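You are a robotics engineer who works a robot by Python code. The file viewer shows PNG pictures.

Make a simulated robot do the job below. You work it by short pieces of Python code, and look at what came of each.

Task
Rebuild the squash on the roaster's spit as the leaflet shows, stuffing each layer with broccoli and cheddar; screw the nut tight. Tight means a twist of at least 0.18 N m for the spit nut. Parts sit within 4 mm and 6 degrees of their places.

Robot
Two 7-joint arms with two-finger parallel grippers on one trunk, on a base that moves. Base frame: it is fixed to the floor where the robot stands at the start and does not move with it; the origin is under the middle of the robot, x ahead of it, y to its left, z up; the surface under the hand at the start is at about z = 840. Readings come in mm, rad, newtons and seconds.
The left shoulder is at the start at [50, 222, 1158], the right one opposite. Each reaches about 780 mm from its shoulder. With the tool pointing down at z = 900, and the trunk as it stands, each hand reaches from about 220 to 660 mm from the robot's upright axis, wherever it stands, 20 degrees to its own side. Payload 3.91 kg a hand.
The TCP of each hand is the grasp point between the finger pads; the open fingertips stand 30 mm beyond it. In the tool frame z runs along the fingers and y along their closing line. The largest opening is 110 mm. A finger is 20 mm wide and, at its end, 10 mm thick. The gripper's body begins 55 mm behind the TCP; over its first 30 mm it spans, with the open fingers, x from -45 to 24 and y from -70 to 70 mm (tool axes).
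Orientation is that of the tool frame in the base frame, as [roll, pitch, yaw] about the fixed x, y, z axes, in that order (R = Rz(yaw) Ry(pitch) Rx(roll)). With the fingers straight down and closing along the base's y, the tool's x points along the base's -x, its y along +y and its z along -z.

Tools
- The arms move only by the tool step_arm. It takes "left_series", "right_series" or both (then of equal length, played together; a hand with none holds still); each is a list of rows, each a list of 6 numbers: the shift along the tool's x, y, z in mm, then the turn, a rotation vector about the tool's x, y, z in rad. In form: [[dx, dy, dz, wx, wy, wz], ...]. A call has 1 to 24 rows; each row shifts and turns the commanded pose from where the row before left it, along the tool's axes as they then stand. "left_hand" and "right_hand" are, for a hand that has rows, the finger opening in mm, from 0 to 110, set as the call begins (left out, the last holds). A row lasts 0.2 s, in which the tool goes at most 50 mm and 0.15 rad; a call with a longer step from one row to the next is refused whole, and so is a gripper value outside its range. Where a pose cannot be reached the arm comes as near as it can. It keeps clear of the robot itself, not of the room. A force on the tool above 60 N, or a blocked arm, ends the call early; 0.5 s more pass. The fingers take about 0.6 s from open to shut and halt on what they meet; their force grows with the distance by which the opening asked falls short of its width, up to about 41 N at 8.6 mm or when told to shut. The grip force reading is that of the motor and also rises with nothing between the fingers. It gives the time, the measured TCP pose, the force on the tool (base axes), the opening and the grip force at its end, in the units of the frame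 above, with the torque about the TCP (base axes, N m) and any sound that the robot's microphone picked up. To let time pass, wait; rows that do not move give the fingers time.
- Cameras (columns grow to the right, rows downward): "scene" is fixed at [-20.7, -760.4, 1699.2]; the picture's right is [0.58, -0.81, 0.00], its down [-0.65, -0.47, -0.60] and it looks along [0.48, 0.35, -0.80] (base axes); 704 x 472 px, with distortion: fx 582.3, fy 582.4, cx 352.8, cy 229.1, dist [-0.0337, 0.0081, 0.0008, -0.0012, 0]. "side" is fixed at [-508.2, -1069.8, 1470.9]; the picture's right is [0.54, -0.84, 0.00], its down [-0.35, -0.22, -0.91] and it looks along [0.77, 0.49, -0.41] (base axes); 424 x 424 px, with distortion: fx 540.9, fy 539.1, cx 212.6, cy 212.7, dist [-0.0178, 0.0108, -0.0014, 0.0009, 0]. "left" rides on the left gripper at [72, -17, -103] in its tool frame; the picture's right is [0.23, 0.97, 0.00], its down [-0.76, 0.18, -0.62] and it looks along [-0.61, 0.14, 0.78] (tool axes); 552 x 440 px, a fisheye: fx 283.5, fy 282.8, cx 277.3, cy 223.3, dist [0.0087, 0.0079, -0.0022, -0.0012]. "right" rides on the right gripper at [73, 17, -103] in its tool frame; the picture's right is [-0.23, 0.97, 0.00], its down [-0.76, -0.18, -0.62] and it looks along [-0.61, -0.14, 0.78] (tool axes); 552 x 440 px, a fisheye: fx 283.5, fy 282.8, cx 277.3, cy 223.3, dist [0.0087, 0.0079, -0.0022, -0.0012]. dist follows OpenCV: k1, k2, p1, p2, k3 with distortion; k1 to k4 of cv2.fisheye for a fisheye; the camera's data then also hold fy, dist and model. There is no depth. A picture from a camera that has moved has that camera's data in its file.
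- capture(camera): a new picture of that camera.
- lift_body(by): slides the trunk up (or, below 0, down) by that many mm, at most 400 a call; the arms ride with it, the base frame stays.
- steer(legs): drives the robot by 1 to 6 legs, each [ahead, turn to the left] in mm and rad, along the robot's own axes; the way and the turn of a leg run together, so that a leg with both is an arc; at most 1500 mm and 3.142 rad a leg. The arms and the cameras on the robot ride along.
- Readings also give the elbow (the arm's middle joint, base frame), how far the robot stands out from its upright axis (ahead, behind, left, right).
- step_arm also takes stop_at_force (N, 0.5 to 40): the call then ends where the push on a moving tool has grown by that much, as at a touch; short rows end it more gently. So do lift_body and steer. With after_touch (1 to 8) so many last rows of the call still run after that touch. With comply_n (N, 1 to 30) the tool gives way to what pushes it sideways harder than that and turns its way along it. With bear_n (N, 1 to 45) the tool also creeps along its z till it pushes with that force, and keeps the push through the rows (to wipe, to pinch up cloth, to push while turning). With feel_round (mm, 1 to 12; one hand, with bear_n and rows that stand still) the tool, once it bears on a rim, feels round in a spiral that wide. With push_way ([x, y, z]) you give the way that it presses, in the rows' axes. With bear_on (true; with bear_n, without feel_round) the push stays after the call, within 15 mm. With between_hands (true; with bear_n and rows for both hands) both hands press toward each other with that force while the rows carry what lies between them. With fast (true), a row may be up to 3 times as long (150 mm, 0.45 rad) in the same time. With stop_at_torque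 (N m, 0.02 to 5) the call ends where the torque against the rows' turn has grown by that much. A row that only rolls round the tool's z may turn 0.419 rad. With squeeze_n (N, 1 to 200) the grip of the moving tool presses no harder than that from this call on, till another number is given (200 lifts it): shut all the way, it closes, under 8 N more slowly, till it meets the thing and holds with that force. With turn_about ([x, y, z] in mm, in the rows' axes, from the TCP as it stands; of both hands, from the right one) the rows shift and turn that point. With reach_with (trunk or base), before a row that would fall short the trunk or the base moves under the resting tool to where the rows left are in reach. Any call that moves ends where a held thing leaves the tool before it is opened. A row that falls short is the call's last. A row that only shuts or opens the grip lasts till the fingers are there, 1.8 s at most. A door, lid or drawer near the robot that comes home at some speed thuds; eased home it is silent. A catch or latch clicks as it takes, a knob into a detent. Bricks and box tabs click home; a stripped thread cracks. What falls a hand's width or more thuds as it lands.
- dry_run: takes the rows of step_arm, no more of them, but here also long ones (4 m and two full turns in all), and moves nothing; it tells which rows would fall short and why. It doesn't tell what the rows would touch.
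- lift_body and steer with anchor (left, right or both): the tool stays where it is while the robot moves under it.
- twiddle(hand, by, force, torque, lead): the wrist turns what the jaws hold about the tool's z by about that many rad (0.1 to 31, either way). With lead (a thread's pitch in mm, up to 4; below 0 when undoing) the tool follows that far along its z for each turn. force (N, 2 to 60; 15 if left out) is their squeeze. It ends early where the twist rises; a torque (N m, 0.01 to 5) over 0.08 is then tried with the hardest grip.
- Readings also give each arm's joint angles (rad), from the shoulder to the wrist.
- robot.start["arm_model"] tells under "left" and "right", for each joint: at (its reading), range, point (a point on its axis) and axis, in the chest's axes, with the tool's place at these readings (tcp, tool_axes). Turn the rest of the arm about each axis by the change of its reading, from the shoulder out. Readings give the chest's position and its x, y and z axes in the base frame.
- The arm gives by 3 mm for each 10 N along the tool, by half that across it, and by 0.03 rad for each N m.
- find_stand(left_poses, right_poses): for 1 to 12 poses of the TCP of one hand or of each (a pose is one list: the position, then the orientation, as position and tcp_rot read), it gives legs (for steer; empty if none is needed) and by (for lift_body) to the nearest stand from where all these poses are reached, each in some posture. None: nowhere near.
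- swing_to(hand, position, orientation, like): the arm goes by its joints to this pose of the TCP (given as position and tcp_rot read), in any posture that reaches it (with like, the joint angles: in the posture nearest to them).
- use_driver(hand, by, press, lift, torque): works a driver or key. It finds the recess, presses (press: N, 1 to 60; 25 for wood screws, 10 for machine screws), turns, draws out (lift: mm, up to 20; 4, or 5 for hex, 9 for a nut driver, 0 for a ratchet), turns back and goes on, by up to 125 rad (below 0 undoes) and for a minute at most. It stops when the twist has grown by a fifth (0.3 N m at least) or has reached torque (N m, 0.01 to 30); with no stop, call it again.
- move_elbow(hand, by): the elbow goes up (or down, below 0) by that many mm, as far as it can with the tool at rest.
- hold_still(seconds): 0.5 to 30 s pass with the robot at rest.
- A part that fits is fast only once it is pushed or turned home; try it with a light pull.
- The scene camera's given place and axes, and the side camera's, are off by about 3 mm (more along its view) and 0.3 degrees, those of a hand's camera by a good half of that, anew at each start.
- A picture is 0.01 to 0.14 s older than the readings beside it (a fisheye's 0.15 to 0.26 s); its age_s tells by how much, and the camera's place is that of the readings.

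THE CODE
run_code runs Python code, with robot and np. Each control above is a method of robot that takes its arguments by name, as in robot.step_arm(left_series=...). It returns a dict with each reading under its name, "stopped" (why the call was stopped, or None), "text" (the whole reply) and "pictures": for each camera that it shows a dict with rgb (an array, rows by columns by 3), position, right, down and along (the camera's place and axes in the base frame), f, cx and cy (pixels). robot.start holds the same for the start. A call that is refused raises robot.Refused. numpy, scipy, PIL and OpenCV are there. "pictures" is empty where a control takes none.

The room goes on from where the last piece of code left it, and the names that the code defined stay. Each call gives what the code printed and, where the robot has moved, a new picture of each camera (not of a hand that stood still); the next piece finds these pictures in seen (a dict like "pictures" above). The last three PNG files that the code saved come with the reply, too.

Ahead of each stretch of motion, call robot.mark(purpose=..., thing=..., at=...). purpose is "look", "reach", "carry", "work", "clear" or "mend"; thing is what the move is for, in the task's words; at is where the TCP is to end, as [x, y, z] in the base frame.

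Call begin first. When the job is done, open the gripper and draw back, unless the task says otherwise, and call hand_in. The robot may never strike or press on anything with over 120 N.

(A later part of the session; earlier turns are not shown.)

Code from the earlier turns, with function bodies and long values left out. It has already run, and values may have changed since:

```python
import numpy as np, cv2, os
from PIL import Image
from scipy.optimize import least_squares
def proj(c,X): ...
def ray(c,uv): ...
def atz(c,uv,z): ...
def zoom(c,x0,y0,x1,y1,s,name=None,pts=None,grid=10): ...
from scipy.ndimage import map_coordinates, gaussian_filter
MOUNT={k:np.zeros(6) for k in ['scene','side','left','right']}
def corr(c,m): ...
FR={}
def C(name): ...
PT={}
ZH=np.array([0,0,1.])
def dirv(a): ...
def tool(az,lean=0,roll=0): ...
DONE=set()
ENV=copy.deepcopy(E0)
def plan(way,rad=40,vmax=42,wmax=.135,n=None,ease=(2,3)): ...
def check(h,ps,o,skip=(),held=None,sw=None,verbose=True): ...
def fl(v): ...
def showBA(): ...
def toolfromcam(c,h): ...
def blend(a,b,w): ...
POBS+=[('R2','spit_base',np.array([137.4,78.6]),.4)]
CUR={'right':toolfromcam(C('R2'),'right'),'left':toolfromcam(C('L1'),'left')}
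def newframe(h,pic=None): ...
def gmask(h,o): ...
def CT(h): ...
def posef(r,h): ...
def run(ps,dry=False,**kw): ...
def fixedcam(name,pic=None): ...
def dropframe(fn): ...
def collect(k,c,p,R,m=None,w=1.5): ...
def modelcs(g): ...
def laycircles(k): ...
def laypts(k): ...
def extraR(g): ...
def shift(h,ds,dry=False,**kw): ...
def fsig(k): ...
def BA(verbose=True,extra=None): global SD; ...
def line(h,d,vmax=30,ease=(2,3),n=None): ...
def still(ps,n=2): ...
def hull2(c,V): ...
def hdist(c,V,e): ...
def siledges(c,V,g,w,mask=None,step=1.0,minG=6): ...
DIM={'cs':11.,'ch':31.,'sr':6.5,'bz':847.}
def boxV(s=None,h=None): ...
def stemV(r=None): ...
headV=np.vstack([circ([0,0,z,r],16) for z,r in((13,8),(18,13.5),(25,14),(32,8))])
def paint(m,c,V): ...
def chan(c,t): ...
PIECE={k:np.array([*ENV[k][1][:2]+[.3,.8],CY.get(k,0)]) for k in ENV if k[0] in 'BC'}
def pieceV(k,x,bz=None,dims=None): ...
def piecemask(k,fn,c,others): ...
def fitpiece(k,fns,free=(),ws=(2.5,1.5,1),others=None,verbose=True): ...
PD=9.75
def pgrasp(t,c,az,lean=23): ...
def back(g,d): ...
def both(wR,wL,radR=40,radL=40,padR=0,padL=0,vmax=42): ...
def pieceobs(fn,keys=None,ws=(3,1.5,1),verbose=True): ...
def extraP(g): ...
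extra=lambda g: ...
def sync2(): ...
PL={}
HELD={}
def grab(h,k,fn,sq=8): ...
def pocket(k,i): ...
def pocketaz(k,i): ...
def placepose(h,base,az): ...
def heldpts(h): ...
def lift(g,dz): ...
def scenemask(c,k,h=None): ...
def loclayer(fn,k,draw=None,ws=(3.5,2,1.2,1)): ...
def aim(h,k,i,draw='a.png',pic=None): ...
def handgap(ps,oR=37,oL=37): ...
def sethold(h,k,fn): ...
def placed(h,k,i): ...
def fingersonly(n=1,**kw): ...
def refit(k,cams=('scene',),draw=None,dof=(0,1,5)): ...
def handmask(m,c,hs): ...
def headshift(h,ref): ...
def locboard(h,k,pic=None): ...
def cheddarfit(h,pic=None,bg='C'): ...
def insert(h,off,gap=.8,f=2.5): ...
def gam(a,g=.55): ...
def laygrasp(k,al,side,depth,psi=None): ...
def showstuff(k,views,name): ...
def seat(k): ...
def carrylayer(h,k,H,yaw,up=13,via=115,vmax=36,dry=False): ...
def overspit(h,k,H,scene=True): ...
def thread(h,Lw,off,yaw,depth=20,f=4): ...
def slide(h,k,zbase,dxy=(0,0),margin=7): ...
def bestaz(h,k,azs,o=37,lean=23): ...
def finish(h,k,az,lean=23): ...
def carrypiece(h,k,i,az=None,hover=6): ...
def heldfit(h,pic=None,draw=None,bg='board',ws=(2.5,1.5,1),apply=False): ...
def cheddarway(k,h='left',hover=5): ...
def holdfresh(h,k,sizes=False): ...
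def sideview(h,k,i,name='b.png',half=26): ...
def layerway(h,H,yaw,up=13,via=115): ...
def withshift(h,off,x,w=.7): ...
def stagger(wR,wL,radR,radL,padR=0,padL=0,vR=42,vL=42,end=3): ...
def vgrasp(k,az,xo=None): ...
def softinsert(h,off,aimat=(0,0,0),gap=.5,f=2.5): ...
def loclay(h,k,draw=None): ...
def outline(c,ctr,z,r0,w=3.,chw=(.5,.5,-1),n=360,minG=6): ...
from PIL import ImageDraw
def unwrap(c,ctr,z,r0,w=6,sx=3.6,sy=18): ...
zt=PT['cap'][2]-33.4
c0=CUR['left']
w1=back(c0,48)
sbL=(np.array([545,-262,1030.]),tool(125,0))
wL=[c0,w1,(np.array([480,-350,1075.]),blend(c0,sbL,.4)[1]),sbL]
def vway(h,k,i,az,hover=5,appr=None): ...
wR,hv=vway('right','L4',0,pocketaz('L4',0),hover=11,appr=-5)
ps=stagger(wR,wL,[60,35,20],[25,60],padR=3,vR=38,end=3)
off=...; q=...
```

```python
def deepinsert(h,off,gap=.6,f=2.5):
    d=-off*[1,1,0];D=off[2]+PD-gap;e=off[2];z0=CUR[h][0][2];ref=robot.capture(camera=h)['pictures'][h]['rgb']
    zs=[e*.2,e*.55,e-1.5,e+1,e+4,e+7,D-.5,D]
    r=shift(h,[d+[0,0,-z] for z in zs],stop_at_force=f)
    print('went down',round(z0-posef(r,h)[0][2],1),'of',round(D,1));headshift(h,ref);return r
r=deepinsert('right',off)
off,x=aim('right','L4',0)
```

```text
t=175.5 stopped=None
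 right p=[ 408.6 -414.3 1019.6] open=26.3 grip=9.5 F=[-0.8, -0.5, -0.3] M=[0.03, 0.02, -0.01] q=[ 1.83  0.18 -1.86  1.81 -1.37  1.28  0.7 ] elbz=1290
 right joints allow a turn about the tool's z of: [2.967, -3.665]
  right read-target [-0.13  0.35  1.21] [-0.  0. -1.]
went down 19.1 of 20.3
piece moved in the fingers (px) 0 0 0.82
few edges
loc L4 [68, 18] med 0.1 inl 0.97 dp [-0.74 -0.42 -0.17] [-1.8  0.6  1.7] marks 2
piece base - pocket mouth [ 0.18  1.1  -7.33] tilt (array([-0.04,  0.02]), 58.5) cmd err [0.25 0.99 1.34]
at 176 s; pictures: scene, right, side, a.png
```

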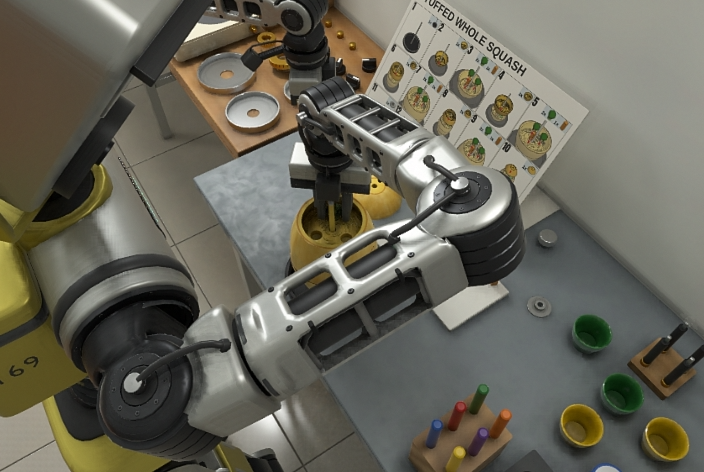

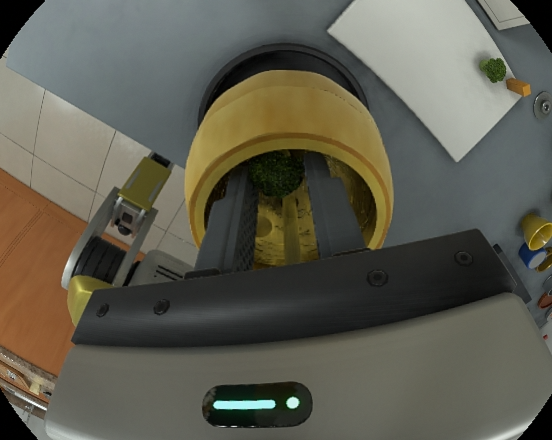

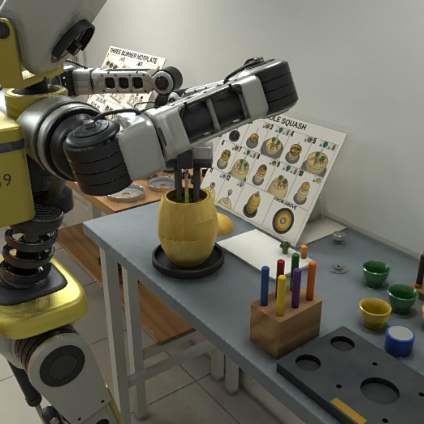

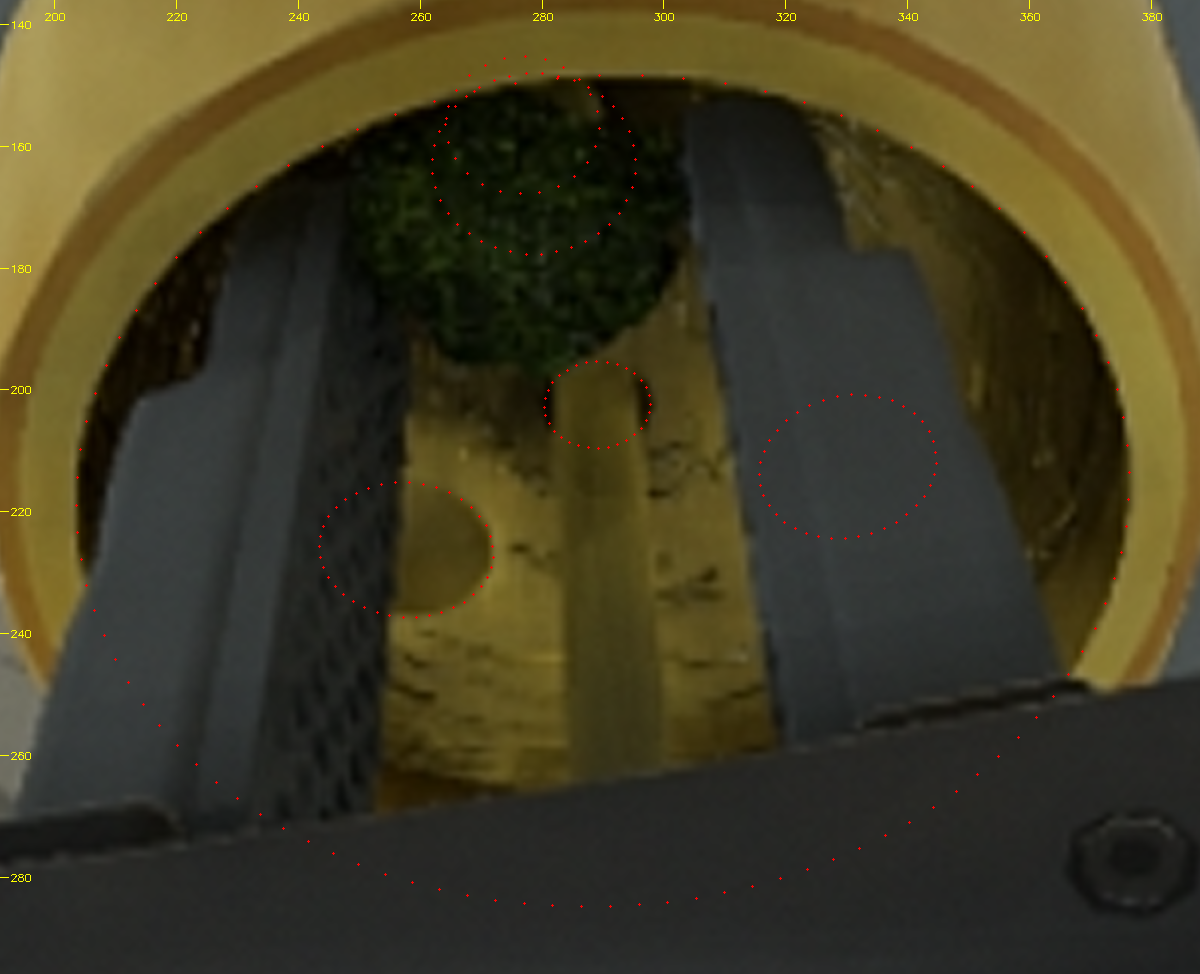

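```python
CUR['right']=(CUR['right'][0]-[0,0,1.3],CUR['right'][1]);c0=CUR['right'];inw=-dirv(28.7)*1.2
pA=[c0,c0]+[(c0[0]+inw*min(1,z/10)+ZH*z,c0[1]) for z in (5,15,28)]
gB=vgrasp('B3',-60);c1=pA[-1];w1=lift(c1,16);w2=(w1[0]+dirv(5)*60+ZH*2,tool(15,0))
wR=[c1,w1,w2,(np.array([528,-590,1005.]),blend(w2,gB,.92)[1]),lift(gB,60),lift(gB,24)]
pB=still(plan(wR,[14,45,45,22],ease=(0,3)),2)
check('right',pA,31.5);check('right',pB,37,skip=('B3',));handgap({'right':pB,'left':[CUR['left']]*len(pB)})
if run({'right':pA+pB},dry=True) if len(pA+pB)<=24 else print(len(pA+pB)) or True:
    robot.mark(purpose='clear',thing='broccoli in the fourth layer',at=fl(w1[0]))
    r=run({'right':pA},right_hand=31.3);placed('right','L4',0);CUR['right']=c1
    robot.mark(purpose='reach',thing='broccoli',at=fl(gB[0]))
    r=run({'right':pB},right_hand=37);fnR=locboard('right','B3')
```

```text
right 5 rows; joint margin (0.58, 2, 0) [('f:L4', (2.7, 0)), ('b:spit', (12.1, 0)), ('f:spit', (16.1, 3)), ('f:L3', (25.5, 0)), ('f:inB2', (25.9, 0)), ('f:inB7', (30.9, 0))]
right 17 rows; joint margin (0.51, 2, 1) [('f:L4', (25.5, 0)), ('f:C4', (28.0, 14)), ('f:spit', (34.8, 0)), ('f:leaflet', (40.5, 14)), ('f:table', (48.8, 14)), ('f:L3', (54.1, 4))]
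hand gap (51, 2)
t=177.1 stopped=None
 right p=[ 405.5 -414.8 1047.4] open=31.3 grip=0.1 F=[-0.5, -0.7, 0.4] M=[-0.02, 0.02, 0.0] q=[ 1.89  0.19 -1.83  1.82 -1.3   1.31  0.68] elbz=1305
 right joints allow a turn about the tool's z of: [2.793, -3.665]
  right read-target [-2.38 -0.7   0.48] [ 1. -2. -0.]
t=180.6 stopped=None
 right p=[ 530.2 -602.6  918. ] open=37.1 grip=0.0 F=[-0.4, 0.4, 0.2] M=[0.03, 0.01, -0.02] q=[ 1.61  0.27 -2.07  1.12 -1.31  1.16  1.46] elbz=1221
 left_mean force: [0.23, -0.2, 0.03]
 right_mean force: [0.1, -0.29, 0.1]
 right joints allow a turn about the tool's z of: [1.571, -4.363]
  right read-target [-1.07 -0.68 -0.59] [-1.  8.  3.]
Rf72 []
Rf72 [('C4', [1.2, 0.9])]
Rf72 dp [-0.49 -0.32 -0.13] cmd err [ 0.8  -1.17 -1.09]
B3 in tool [ 2.67 -0.71 46.68]
at 181 s; pictures: scene, right, side
```

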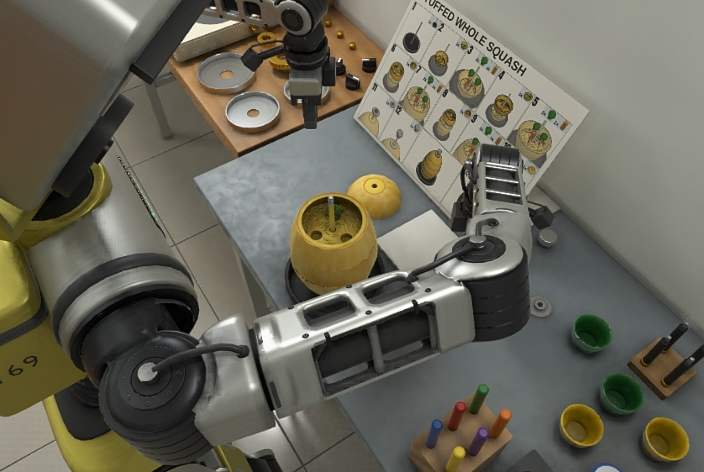

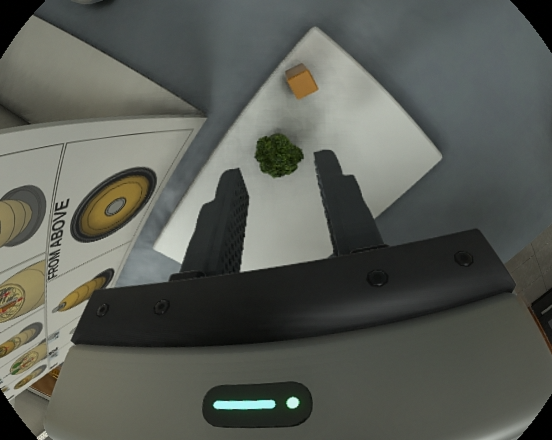

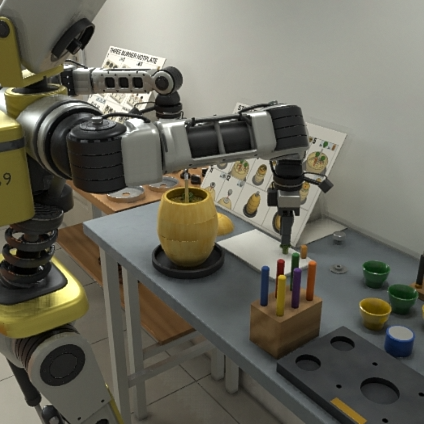

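```python
gB=vgrasp('B3',-60,xo=4.3)
r=run({'right':still(plan([CUR['right'],gB],n=4,ease=(1,2)))});fnR=locboard('right','B3')
```

```text
t=182.0 stopped=None
 right p=[ 530.9 -600.6  897. ] open=37.1 grip=0.1 F=[-0.4, -0.4, 0.5] M=[-0.01, 0.01, -0.02] q=[ 1.57  0.26 -2.08  1.1  -1.33  1.11  1.47] elbz=1206
 left_mean force: [0.04, -0.09, -0.17]
 right_mean force: [-0.02, -0.39, -0.07]
 right joints allow a turn about the tool's z of: [1.571, -4.363]
  right read-target [-0.16  1.04  2.41] [-2. -6.  0.]
Rf73 []
Rf73 [('B3', [0.0, -0.1])]
Rf73 dp [0.21 0.26 0.06] cmd err [ 0.24 -0.5  -0.04]
B3 in tool [ 4.63  0.45 26.37]
at 182 s; pictures: scene, right, side
```

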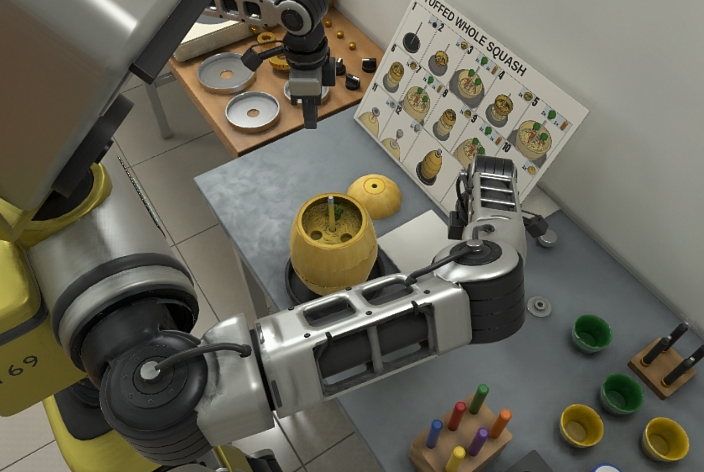

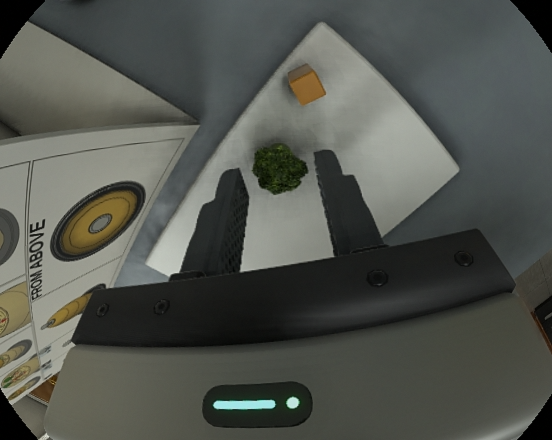

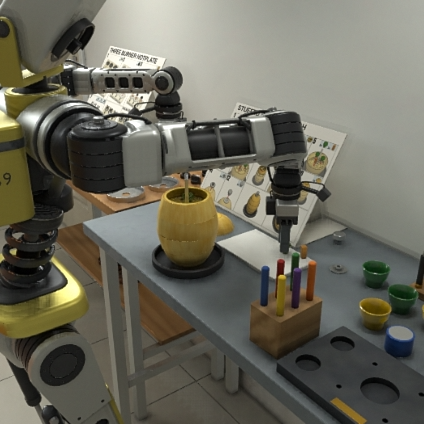

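```python
c=C('Rf49');Bc=np.array([np.ravel(atz(c,np.array(u,float),DIM['bz'])) for u in ((317,38),(433,133),(387,203),(261,105))]);print(Bc,[np.linalg.norm(Bc[i]-Bc[i-1]).round(1) for i in range(4)])
ims=[]
for f_ in ('Rf73','Lf43','Lf55'):
    c=C(f_);row=[]
    for i in range(4):
        u=proj(c,Bc[i])[0];x0,y0=np.clip(u.astype(int)-20,0,[511,399]);row.append(cv2.resize(np.array(zoom(c,x0,y0,x0+40,y0+40,8,pts=u[None],grid=0)),(320,320)))
    ims.append(np.hstack(row))
Image.fromarray(np.vstack(ims)).save('a.png')
```

```text
[[ 608.7  -483.78  849.7 ]
 [ 536.21 -679.59  849.7 ]
 [ 417.78 -638.87  849.7 ]
 [ 494.41 -438.75  849.7 ]] [np.float64(122.8), np.float64(208.8), np.float64(125.2), np.float64(214.3)]
at 182 s; pictures: a.png
```

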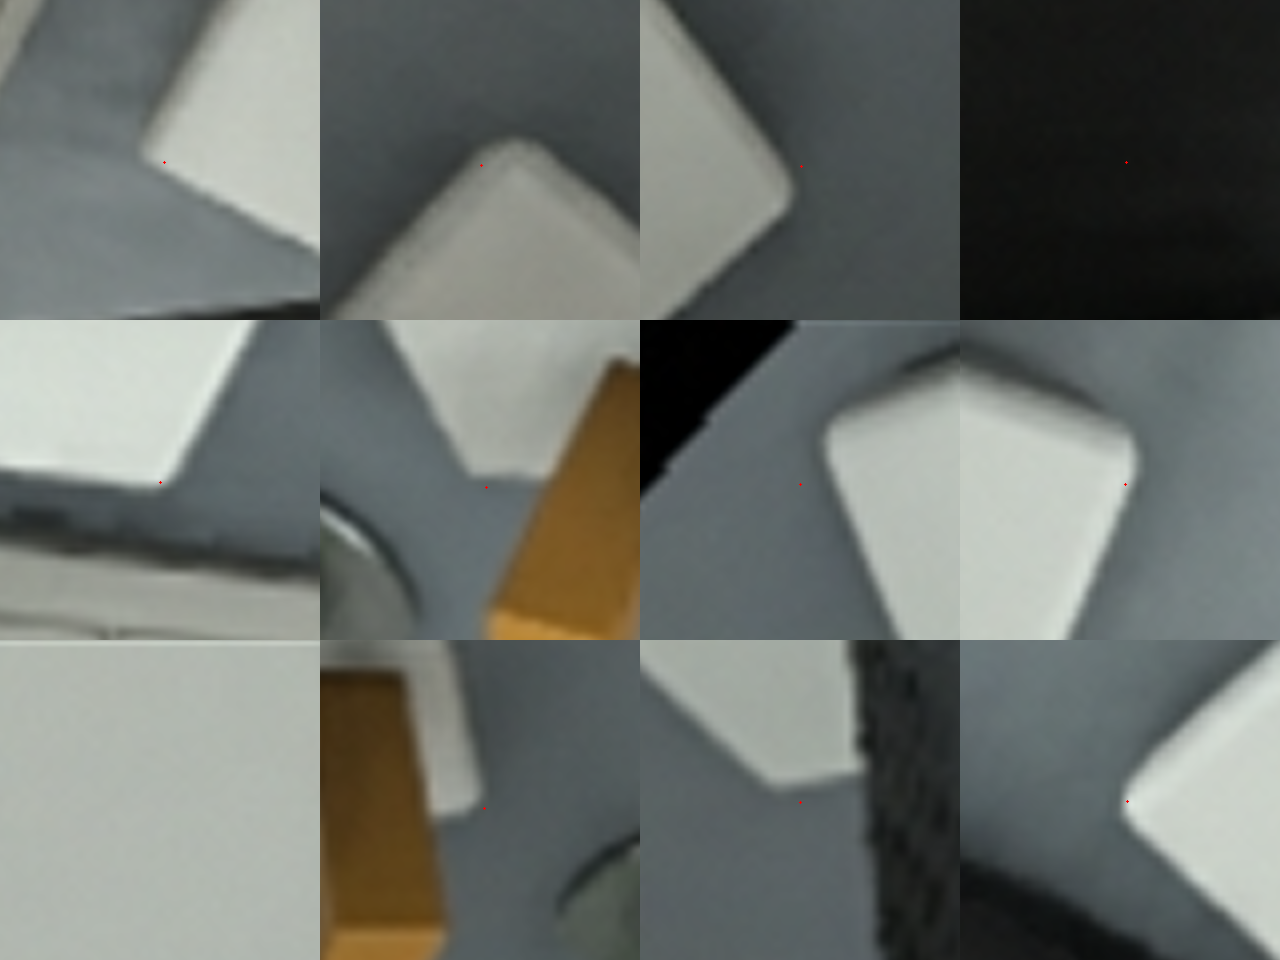

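```python
BD=np.array([514.3,-560.2,-20.3,61.5,106.,1.8])   # x,y,yaw,half a,half b,rounding
def bsides(B):
    return [(dirv(B[2]+90*i),dirv(B[2]+90*i+90),B[3+i%2],B[4-i%2]) for i in range(4)]
def bres(c,B,i,uv):
    n,t,a,b=bsides(B)[i];o=c['position']-[B[0],B[1],0];d=ray(c,uv);o2=np.array([o@n,o[2]]);d2=np.c_[d@n,d[:,2]];L=np.linalg.norm(d2,axis=1);d2/=L[:,None];m=np.c_[-d2[:,1],d2[:,0]]
    rs=[((o2-[a-B[5],z])*m).sum(1)-B[5] for z in (DIM['bz']-B[5],DIM['bz']-9.8+B[5])];rr=np.minimum(*rs)
    return rr/(np.abs((DIM['bz']-o[2])/d[:,2]))*283      # px, about
def bedges(c,B,w,mask):
    g=gaussian_filter(c['rgb'].astype(float).mean(2),.5);sat=c['rgb'].astype(float);sat=gaussian_filter(sat.max(2)-sat.min(2),1.5);out=[];s=np.arange(-w-.5,w+.51,.1)
    for i,(n,t,a,b) in enumerate(bsides(B)):
        ctr=np.array([B[0],B[1],0]);top=(c['position']-ctr)@n<a;z=DIM['bz']-(.7 if top else 9.1);E=[]
        for u in np.arange(-b+6,b-5,3):
            X=ctr+n*(a-.4)+t*u+ZH*z
            if (X-c['position'])@c['along']<25: continue
            q,q1,q2=proj(c,np.array([X,X+t*.5,X+n*.5]));tt=q1-q;tt/=np.linalg.norm(tt);nn=np.array([tt[1],-tt[0]]);nn*=np.sign(nn@(q2-q));P=q+s[:,None]*nn
            if P.min()<8 or P[:,0].max()>543 or P[:,1].max()>431 or np.hypot(*(q-[277,223]))>290: continue
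            qi=q.round().astype(int)
            if mask[qi[1],qi[0]] or sat[qi[1],qi[0]]>28: continue
            v=map_coordinates(g,[P[:,1],P[:,0]],order=1);dd=v[:-10]-v[10:];j=dd.argmax()
            if top and 0<j<len(dd)-1 and dd[j]>14: E.append(q+s[j+5]*nn)
        if len(E)>4: out.append((i,np.array(E)))
    return out
fr=['Lf43','Lf45','Rf48','Rf49','Rf50','Rf51','Rf53','Lf55','Lf57','Rf63','Rf65','Rf44','Rf46','Lf64','Lf66']
cam={f_:C(f_) for f_ in fr};msk={f_:gmask(FR[f_]['cam'],FR[f_]['open']+3) for f_ in fr}
for w in (5,3,1.5):
    E={f_:bedges(cam[f_],BD,w,msk[f_]) for f_ in fr}
    s=least_squares(lambda B:np.r_[np.concatenate([bres(cam[f_],B,i,e) for f_ in fr for i,e in E[f_]]),(B[5]-1.8)*2],BD,loss='cauchy',f_scale=.4);BD=s.x;print(BD,np.median(np.abs(s.fun)))
for f_ in fr: print(f_,[(i,len(e),np.median(bres(cam[f_],BD,i,e)).round(2)) for i,e in E[f_]])
```

```text
[ 513.57 -559.44  -21.03   64.7   107.33    3.32] 0.17434905119910857
[ 513.55 -559.46  -21.02   64.78  107.37    3.44] 0.1752601463299469
[ 513.54 -559.46  -21.03   64.77  107.36    3.38] 0.17040791338028338
Lf43 [(0, 26, np.float64(-0.04)), (1, 40, np.float64(-0.08)), (3, 31, np.float64(-0.16))]
Lf45 [(0, 20, np.float64(-0.06)), (1, 40, np.float64(0.66)), (3, 30, np.float64(-0.01))]
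Rf48 [(0, 61, np.float64(-0.11)), (1, 40, np.float64(-0.01)), (3, 40, np.float64(-0.16))]
Rf49 [(0, 62, np.float64(0.08)), (1, 40, np.float64(0.01)), (3, 40, np.float64(-0.49))]
Rf50 [(0, 49, np.float64(0.06)), (1, 31, np.float64(-0.04)), (3, 40, np.float64(-0.12))]
Rf51 [(0, 31, np.float64(-0.14)), (1, 39, np.float64(-0.05)), (2, 41, np.float64(0.11)), (3, 11, np.float64(0.45))]
Rf53 [(0, 32, np.float64(0.04)), (1, 38, np.float64(-0.11)), (2, 20, np.float64(-0.2)), (3, 11, np.float64(0.35))]
Lf55 [(2, 52, np.float64(-0.08)), (3, 12, np.float64(-0.46))]
Lf57 [(2, 52, np.float64(0.13)), (3, 14, np.float64(-0.37))]
Rf63 [(0, 50, np.float64(-0.17)), (1, 40, np.float64(-0.09)), (2, 34, np.float64(0.29)), (3, 36, np.float64(0.54))]
Rf65 [(0, 48, np.float64(-0.12)), (1, 40, np.float64(-0.15)), (2, 26, np.float64(-0.2)), (3, 36, np.float64(0.19))]
Rf44 [(0, 28, np.float64(-0.19)), (1, 14, np.float64(0.1))]
Rf46 [(0, 12, np.float64(0.1))]
Lf64 [(0, 64, np.float64(0.16)), (2, 16, np.float64(-0.21)), (3, 8, np.float64(-0.04))]
Lf66 [(0, 64, np.float64(0.15))]
at 182 s; pictures: none, as the robot has not moved
```

```python
def locslab(h,fn=None,ws=(4,2,1.2),marks=True):
    fn=newframe(h) if fn is None else fn;F=FR[fn];dp=F['dp'].copy();sg=fsig(fn)*1.5;cam=lambda d:corr(F['raw'],MOUNT[h]+d);m=gmask(h,F['open']+3)
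    if h in HELD and HELD[h]['k'][0] in 'BC': paint(m,CT(h),(np.vstack([headV,stemV(8)]) if HELD[h]['k'][0]=='B' else boxV(13,32))@HELD[h]['R'].T+HELD[h]['p'])
    po=[o for o in POBS if o[0]==fn] if marks else []
    for w in ws:
        E=bedges(cam(dp),BD,w,m)
        def f(y):
            c=cam(y*sg);return np.r_[np.concatenate([bres(c,BD,i,e)/(.25*np.sqrt(len(e)/3)) for i,e in E]),y,np.ravel([(proj(c,PT[o[1]])[0]-o[2])/(o[3]*1.5) for o in po])]
        s=least_squares(f,dp/sg,loss='soft_l1',f_scale=.5);dp=s.x*sg
    F['dp'][:]=dp;c=cam(dp);tl=toolfromcam(c,h);sd=np.sqrt(np.diag(np.linalg.inv(s.jac.T@s.jac)))*sg
    print('slab',[(i,len(e),round(float(np.median(np.abs(bres(c,BD,i,e)))),2)) for i,e in E],'dp',dp[:3],(dp[3:]*1e3).round(1),'sd',sd[:3],'cmd err',tl[0]-CUR[h][0]);CUR[h]=(tl[0],blend(CUR[h],tl,.5)[1]);return fn,tl
_,tl=locslab('right',fnR);print('B3 in tool',tl[1].T@(ENV['B3'][1]+ZH*21-tl[0]))
if (tl[1].T@(ENV['B3'][1]+ZH*21-tl[0]))[2]<26.5:
    r=fingersonly(2,right_hand=0,squeeze_n=8);DONE.add('B3')
    fnR,tl=locslab('right')
    ENV['B3']=('B',np.array([*PT['xB3'][:2],DIM['bz']]));sethold('right','B3',fnR);x=heldfit('right',FR[fnR]['pic'],draw='b.png',apply=True);print(HELD['right']['p'])
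```

```text
slab [(1, 5, 0.15), (2, 21, 0.07), (3, 40, 0.06)] dp [0.22 0.05 0.89] [0.2 0.5 0.3] sd [0.4  0.36 0.25] cmd err [-0.13  0.29 -0.81]
B3 in tool [ 4.94  0.46 25.57]
t=183.4 None {'right': (25.8, 10.5, [0.1, 0.0, 0.7])}
slab [(1, 5, 0.11), (2, 23, 0.07), (3, 40, 0.08)] dp [0.12 0.1  0.86] [-0.   0.1  0.4] sd [0.52 0.37 0.33] cmd err [0.07 0.03 0.02]
held B3 shift y, outward [-0.92  0.08] n 16 med 0.05
[ 4.92 -0.84 46.59]
at 183 s; pictures: scene, right, side, b.png
```

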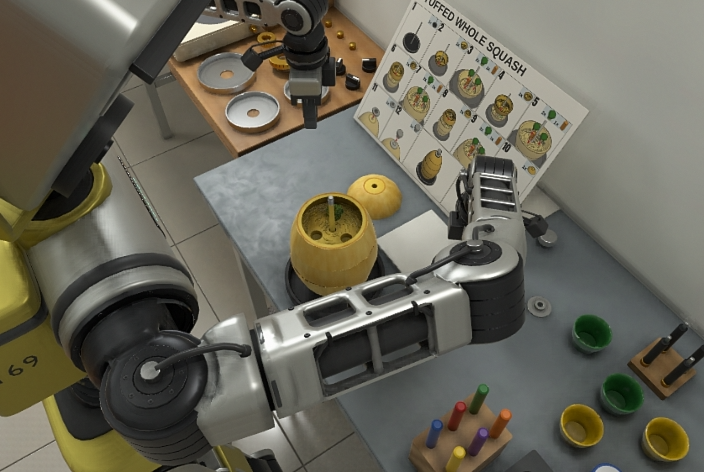

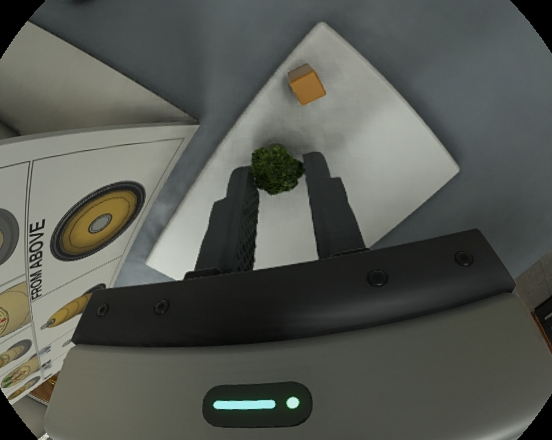

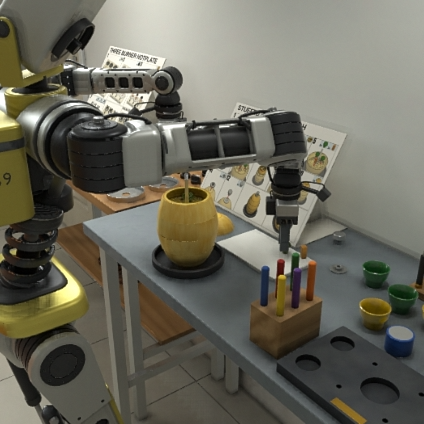

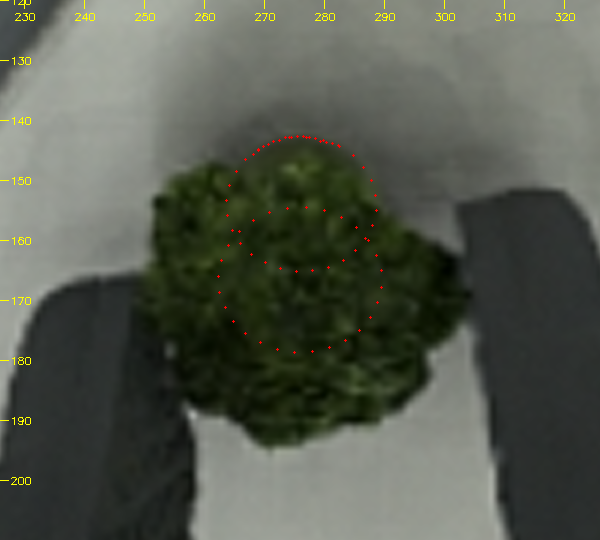

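```python
wR,hv=vway('right','L4',2,pocketaz('L4',2),hover=10,appr=-75)
AZC=113.;capb=PT['cap']-ZH*33.4
def capgrasp(tip): return PT['cap']-ZH*33.4+ZH*(30+tip),tool(AZC,0)
cL=CUR['left'];preC=capgrasp(22)
wL=[cL,(np.array([576,-362,1000.]),blend(cL,preC,.9)[1]),lift(preC,45),preC]
ps=stagger(wR,wL,[70,35,20],[50,25],padL=4,vR=38,vL=30,end=3);print(len(ps['right']))
check('left',ps['left'],110);check('right',ps['right'],26,held=heldpts('right'))
if handgap(ps,oL=110)>40 and run(ps,dry=True):
    robot.mark(purpose='carry',thing='broccoli into the fourth layer (left hand goes to the squash top)',at=fl(lift(hv,-19)[0]))
    r=run(ps,left_hand=110)
    off,x=aim('right','L4',2)
```

```text
17
left 17 rows; joint margin (0.37, 6, 0) [('f:cap', (13.2, 13)), ('f:table', (22.0, 13)), ('f:leaflet', (33.7, 13)), ('f:roaster', (44.3, 13)), ('f:L3', (56.0, 11)), ('f:L2', (57.4, 10))]
right 17 rows; joint margin (0.24, 7, 12) [('f:L4', (5.9, 12)), ('h:L4', (6.7, 12)), ('h:spit', (8.7, 11)), ('f:spit', (12.8, 12)), ('f:inB6', (17.1, 12)), ('h:table', (21.5, 0))]
hand gap (100, 11)
t=186.9 stopped=None
 right p=[ 387.9 -446.4 1041.1] open=25.8 grip=10.7 F=[-0.7, 0.3, -0.3] M=[0.01, 0.03, 0.01] q=[ 2.07  0.24 -2.04  1.93 -1.19  1.12  2.71] elbz=1350
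 left p=[ 577.8 -377.8  892.8] open=109.3 grip=0.1 F=[-0.4, -0.1, 0.5] M=[0.01, -0.01, 0.0] q=[ 1.28  0.43 -1.57  1.33  1.35 -1.39  0.11] elbz=1138
 left_mean force: [-0.25, 0.11, 0.21]
 right_mean force: [-0.14, 0.31, 0.2]
 left joints allow a turn about the tool's z of: [3.142, -2.967]
 right joints allow a turn about the tool's z of: [0.873, -5.76]
  right read-target [-0.23  0.29  1.15] [1. 3. 3.]
  left read-target [-1.01 -1.84  0.9 ] [-2.  4.  1.]
few edges
loc L4 [92, 13] med 0.11 inl 0.9 dp [-0.46 -0.08  0.64] [-0.1 -0.1  0.4] marks 0
piece base - pocket mouth [-0.02  0.6  10.1 ] tilt (array([ 0.25, -0.06]), -31.2) cmd err [ 0.27  0.44 -0.35]
at 187 s; pictures: scene, right, left, side, a.png
```

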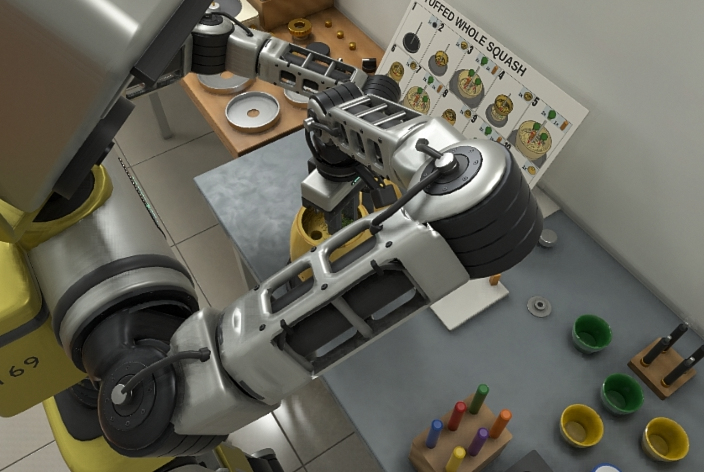

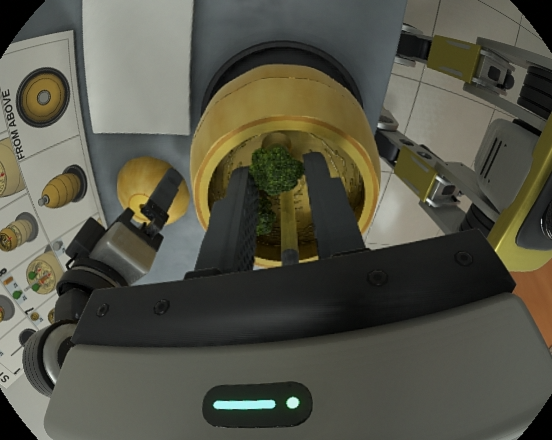

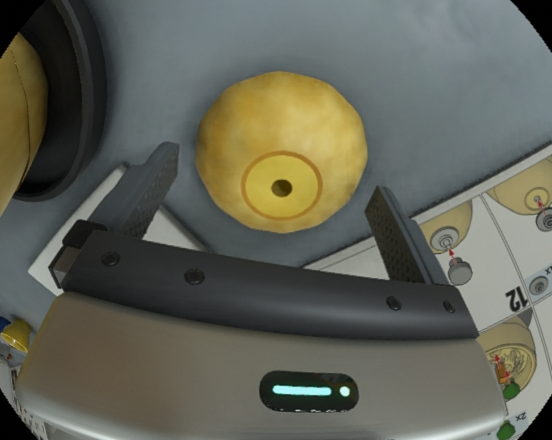

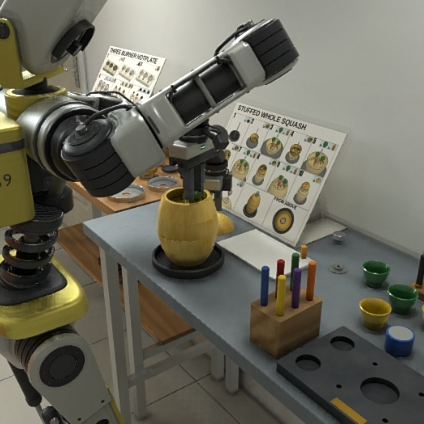

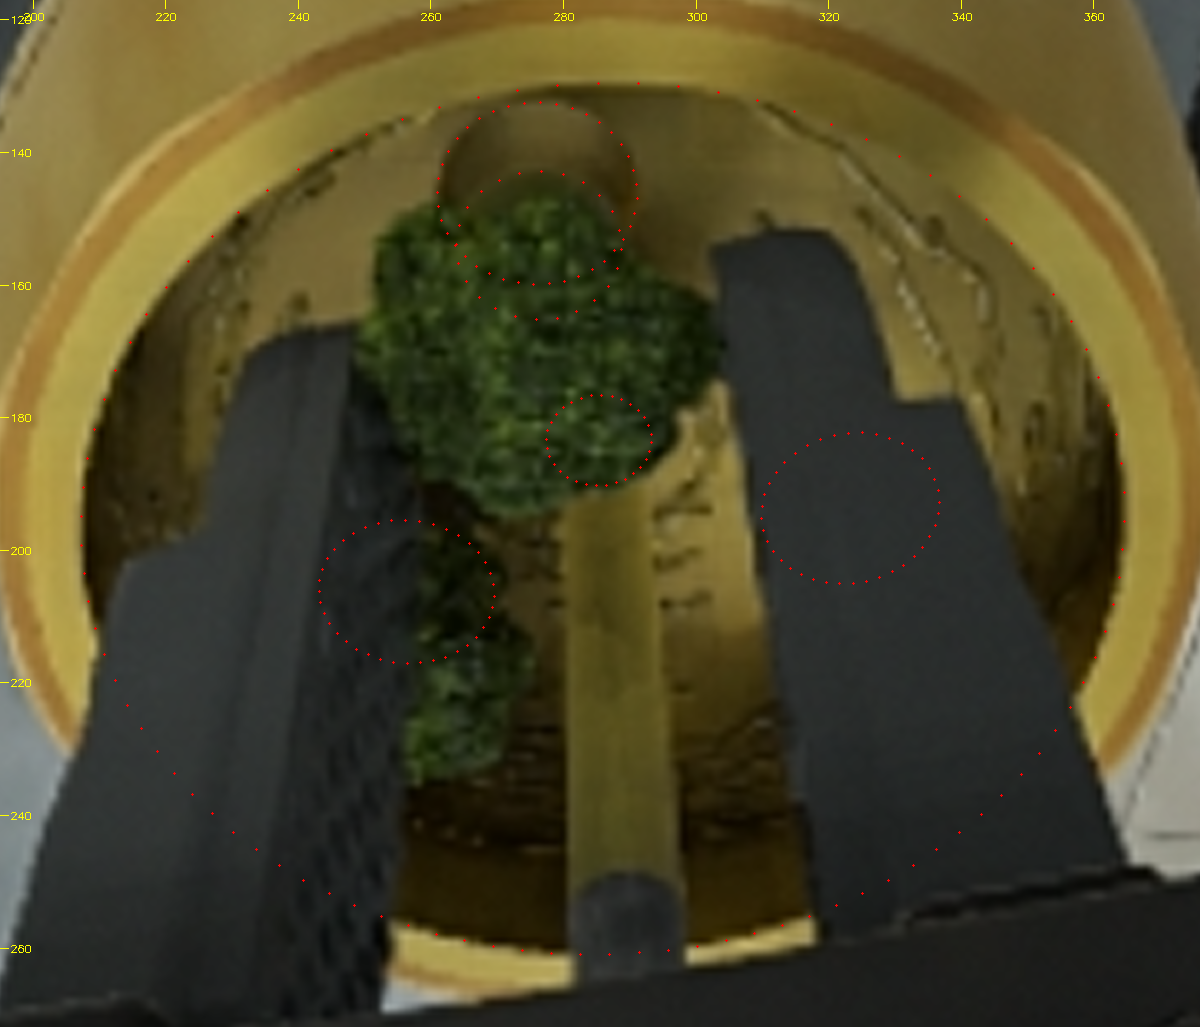

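```python
r=deepinsert('right',off)
print(PIECE['C4'],ENV['C4'])
```

```text
t=188.8 stopped=None
 right p=[ 387.1 -447.5 1020. ] open=25.8 grip=10.2 F=[0.6, -0.1, 0.4] M=[0.0, 0.03, 0.01] q=[ 2.04  0.23 -2.07  1.94 -1.24  1.08  2.73] elbz=1341
 right joints allow a turn about the tool's z of: [0.873, -5.76]
  right read-target [-1.22 -0.76 -0.8 ] [0. 4. 2.]
went down 20.1 of 19.2
piece moved in the fingers (px) 0 0 0.87
[ 534.58 -651.06  -48.01] ('C', array([ 534.58, -651.06,  849.7 ]))
at 189 s; pictures: scene, right, side
```

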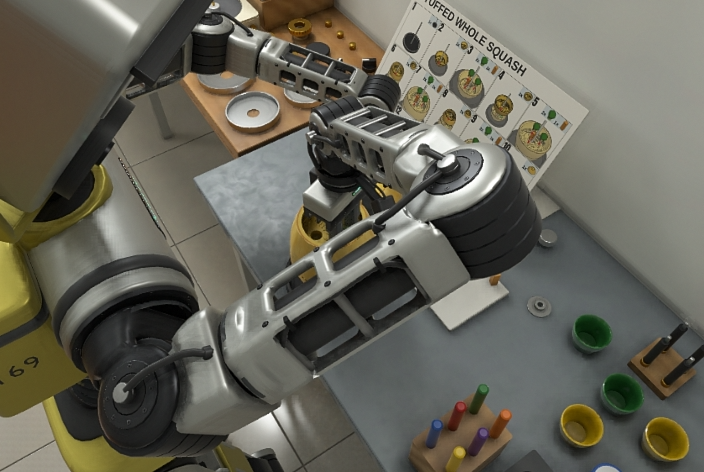

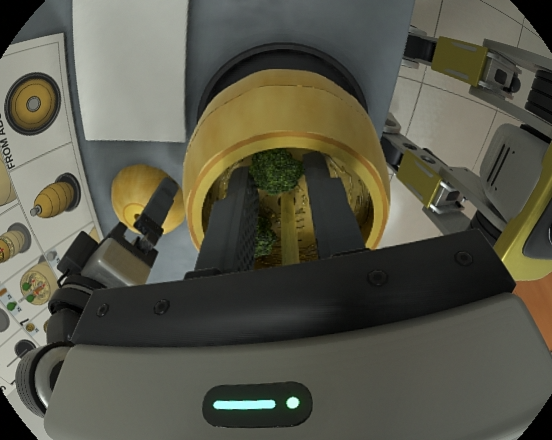

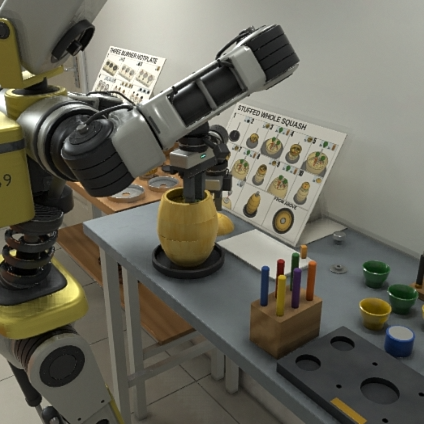

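```python
c0=CUR['right'];inw=-dirv(-91.3)*1.0
pA=[c0,c0]+[(c0[0]+inw*min(1,z/10)+ZH*z,c0[1]) for z in (5,15,28)]
gC=vgrasp('C4',PIECE['C4'][2],xo=-1);c1=pA[-1];w1=lift(c1,16);w2=(w1[0]+dirv(-70)*60+ZH*2,tool(-82,0))
wR=[c1,w1,w2,(np.array([520,-635,995.]),blend(w2,gC,.92)[1]),lift(gC,58),lift(gC,22)]
pB=still(plan(wR,[14,45,45,22],ease=(0,3)),3)
check('right',pA,31);check('right',pB,25,skip=('C4',))
if run({'right':pA+pB},dry=True):
    robot.mark(purpose='clear',thing='broccoli in the fourth layer',at=fl(w1[0]))
    r=run({'right':pA},right_hand=31);placed('right','L4',2);CUR['right']=c1
    robot.mark(purpose='reach',thing='cheddar',at=fl(gC[0]))
    r=run({'right':pB},right_hand=25)
    fnR,tl=locslab('right');pieceobs(fnR);print('C4 in tool',tl[1].T@(ENV['C4'][1]+ZH*24-tl[0]))
    c=C(fnR);uv=proj(c,pieceV('C4',PIECE['C4']));m_=uv.mean(0).astype(int);zoom(c,m_[0]-35,m_[1]-35,m_[0]+35,m_[1]+35,10,'a.png',pts=uv)
    PL['L4']=refit('L4',('scene','side'));ENV['L4']=('L4',PL['L4'][0]);showstuff('L4',[fixedcam('scene')],'b.png')
```

```text
right 5 rows; joint margin (0.26, 7, 0) [('f:L4', (3.8, 0)), ('f:inB6', (11.3, 2)), ('b:spit', (13.6, 0)), ('f:spit', (14.2, 3)), ('f:L3', (27.3, 0)), ('f:inB7', (27.3, 0))]
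right 13 rows; joint margin (0.35, 3, 9) [('f:L4', (27.2, 0)), ('f:spit', (34.1, 0)), ('b:leaflet', (43.9, 9)), ('f:leaflet', (46.6, 9)), ('f:table', (48.8, 9)), ('f:inB6', (52.1, 0))]
t=190.5 stopped=None
 right p=[ 387.7 -446.  1049.3] open=30.8 grip=0.1 F=[-0.2, -1.2, -0.2] M=[-0.01, -0.03, 0.0] q=[ 2.09  0.25 -2.02  1.93 -1.18  1.14  2.7 ] elbz=1353
 right joints allow a turn about the tool's z of: [0.873, -5.76]
  right read-target [-0.16  0.04  0.82] [2. 2. 2.]
t=193.2 stopped=None
 right p=[ 535.1 -653.8  918.9] open=24.9 grip=0.0 F=[-0.5, 0.2, 0.3] M=[-0.02, -0.04, 0.03] q=[ 1.6   0.33 -2.06  1.03 -1.29  1.18  1.12] elbz=1215
 left_mean force: [0.1, -0.17, -0.02]
 right_mean force: [0.0, 0.18, 0.02]
 right joints allow a turn about the tool's z of: [1.92, -4.014]
  right read-target [-0.52 -2.24  0.31] [-1.  3. -3.]
slab [(1, 7, 0.12)] dp [ 0.1  -0.19  0.08] [0.3 0.2 0.1] sd [0.81 0.69 0.81] cmd err [-0.66 -0.98  0.34]
Rf76 [('C4', [0.1, -0.8])]
C4 in tool [-1.73 -2.05 45.46]
fit L4 n [74, 36, 56] med 0.1 inl 0.86
layer moved [ 0.12 -0.    0.  ] yaw 29.0
at 193 s; pictures: scene, right, side, a.png, b.png
```

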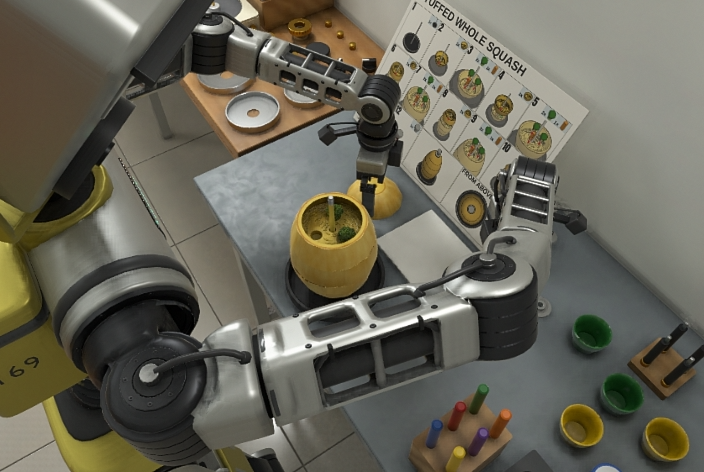

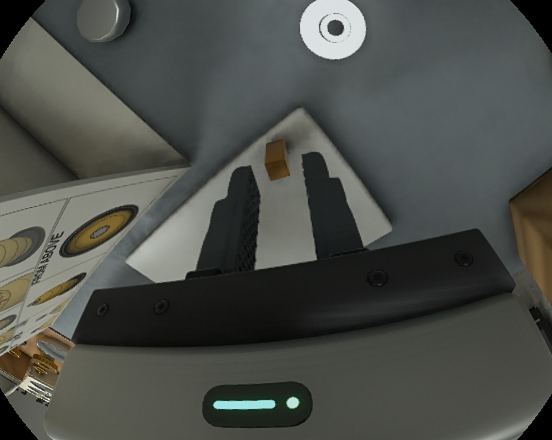

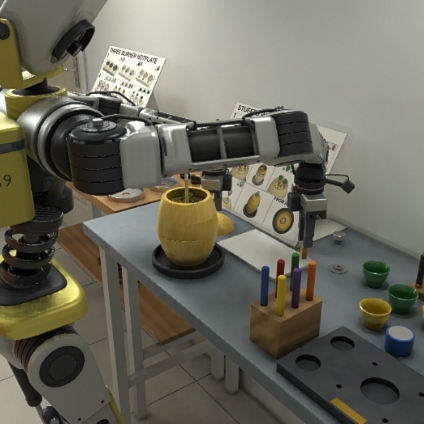

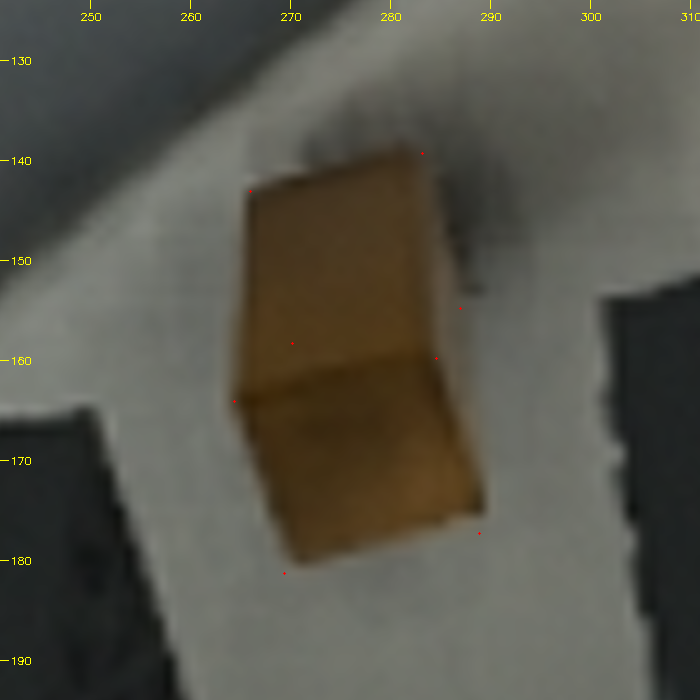

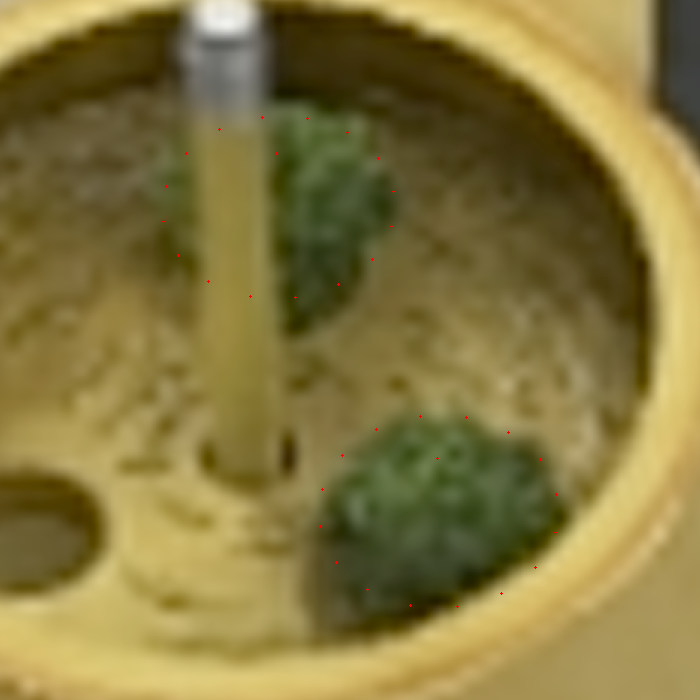

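```python
print(list(FR)[-36:])
def mosaic(X,frs,half,name,ptsf=None,n=4,sz=330):
    ims=[]
    for f_ in frs:
        c=C(f_) if isinstance(f_,str) else f_;u=proj(c,X)[0];hp=int(np.clip(half*(c['f'] if 'f' in c else 283)/np.linalg.norm(X-c['position']),10,100));Hh_,W_=c['rgb'].shape[:2]
        x0,y0=np.clip(u.astype(int)-hp,0,[W_-2*hp-1,Hh_-2*hp-1]);im=np.array(zoom(c,x0,y0,x0+2*hp,y0+2*hp,sz/(2*hp),pts=None if ptsf is None else proj(c,ptsf),grid=0));im=cv2.resize(gam(im,.8),(sz,sz))
        cv2.putText(im,f_ if isinstance(f_,str) else 'fix',(3,14),0,.5,(0,255,255),1);ims.append(im)
    while len(ims)%n: ims.append(ims[0]*0)
    Image.fromarray(np.vstack([np.hstack(ims[i:i+n]) for i in range(0,len(ims),n)])).save(name)
mosaic(np.array([544.5,-735.5,843.]),['Rf76','Rf48','Rf49','Rf50','Lf43','Lf45','Lf55','Lf57','Rf70','Rf71'],27,'a.png')
mosaic(np.array([670,-688.5,852.]),['Rf76','Rf48','Rf49','Rf50','Rf72',fixedcam('side')],30,'b.png',n=3,sz=420)
```

```text
['Rf41', 'Lf42', 'Lf43', 'Rf44', 'Lf45', 'Rf46', 'Lf47', 'Rf48', 'Rf49', 'Rf50', 'Rf51', 'Lf52', 'Rf53', 'Rf54', 'Lf55', 'Rf56', 'Lf57', 'Lf58', 'Lf59', 'Rf60', 'Lf61', 'Rf62', 'Rf63', 'Lf64', 'Rf65', 'Lf66', 'Lf67', 'Lf68', 'Lf69', 'Rf70', 'Rf71', 'Rf72', 'Rf73', 'Rf74', 'Rf75', 'Rf76']
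at 193 s; pictures: a.png, b.png
```

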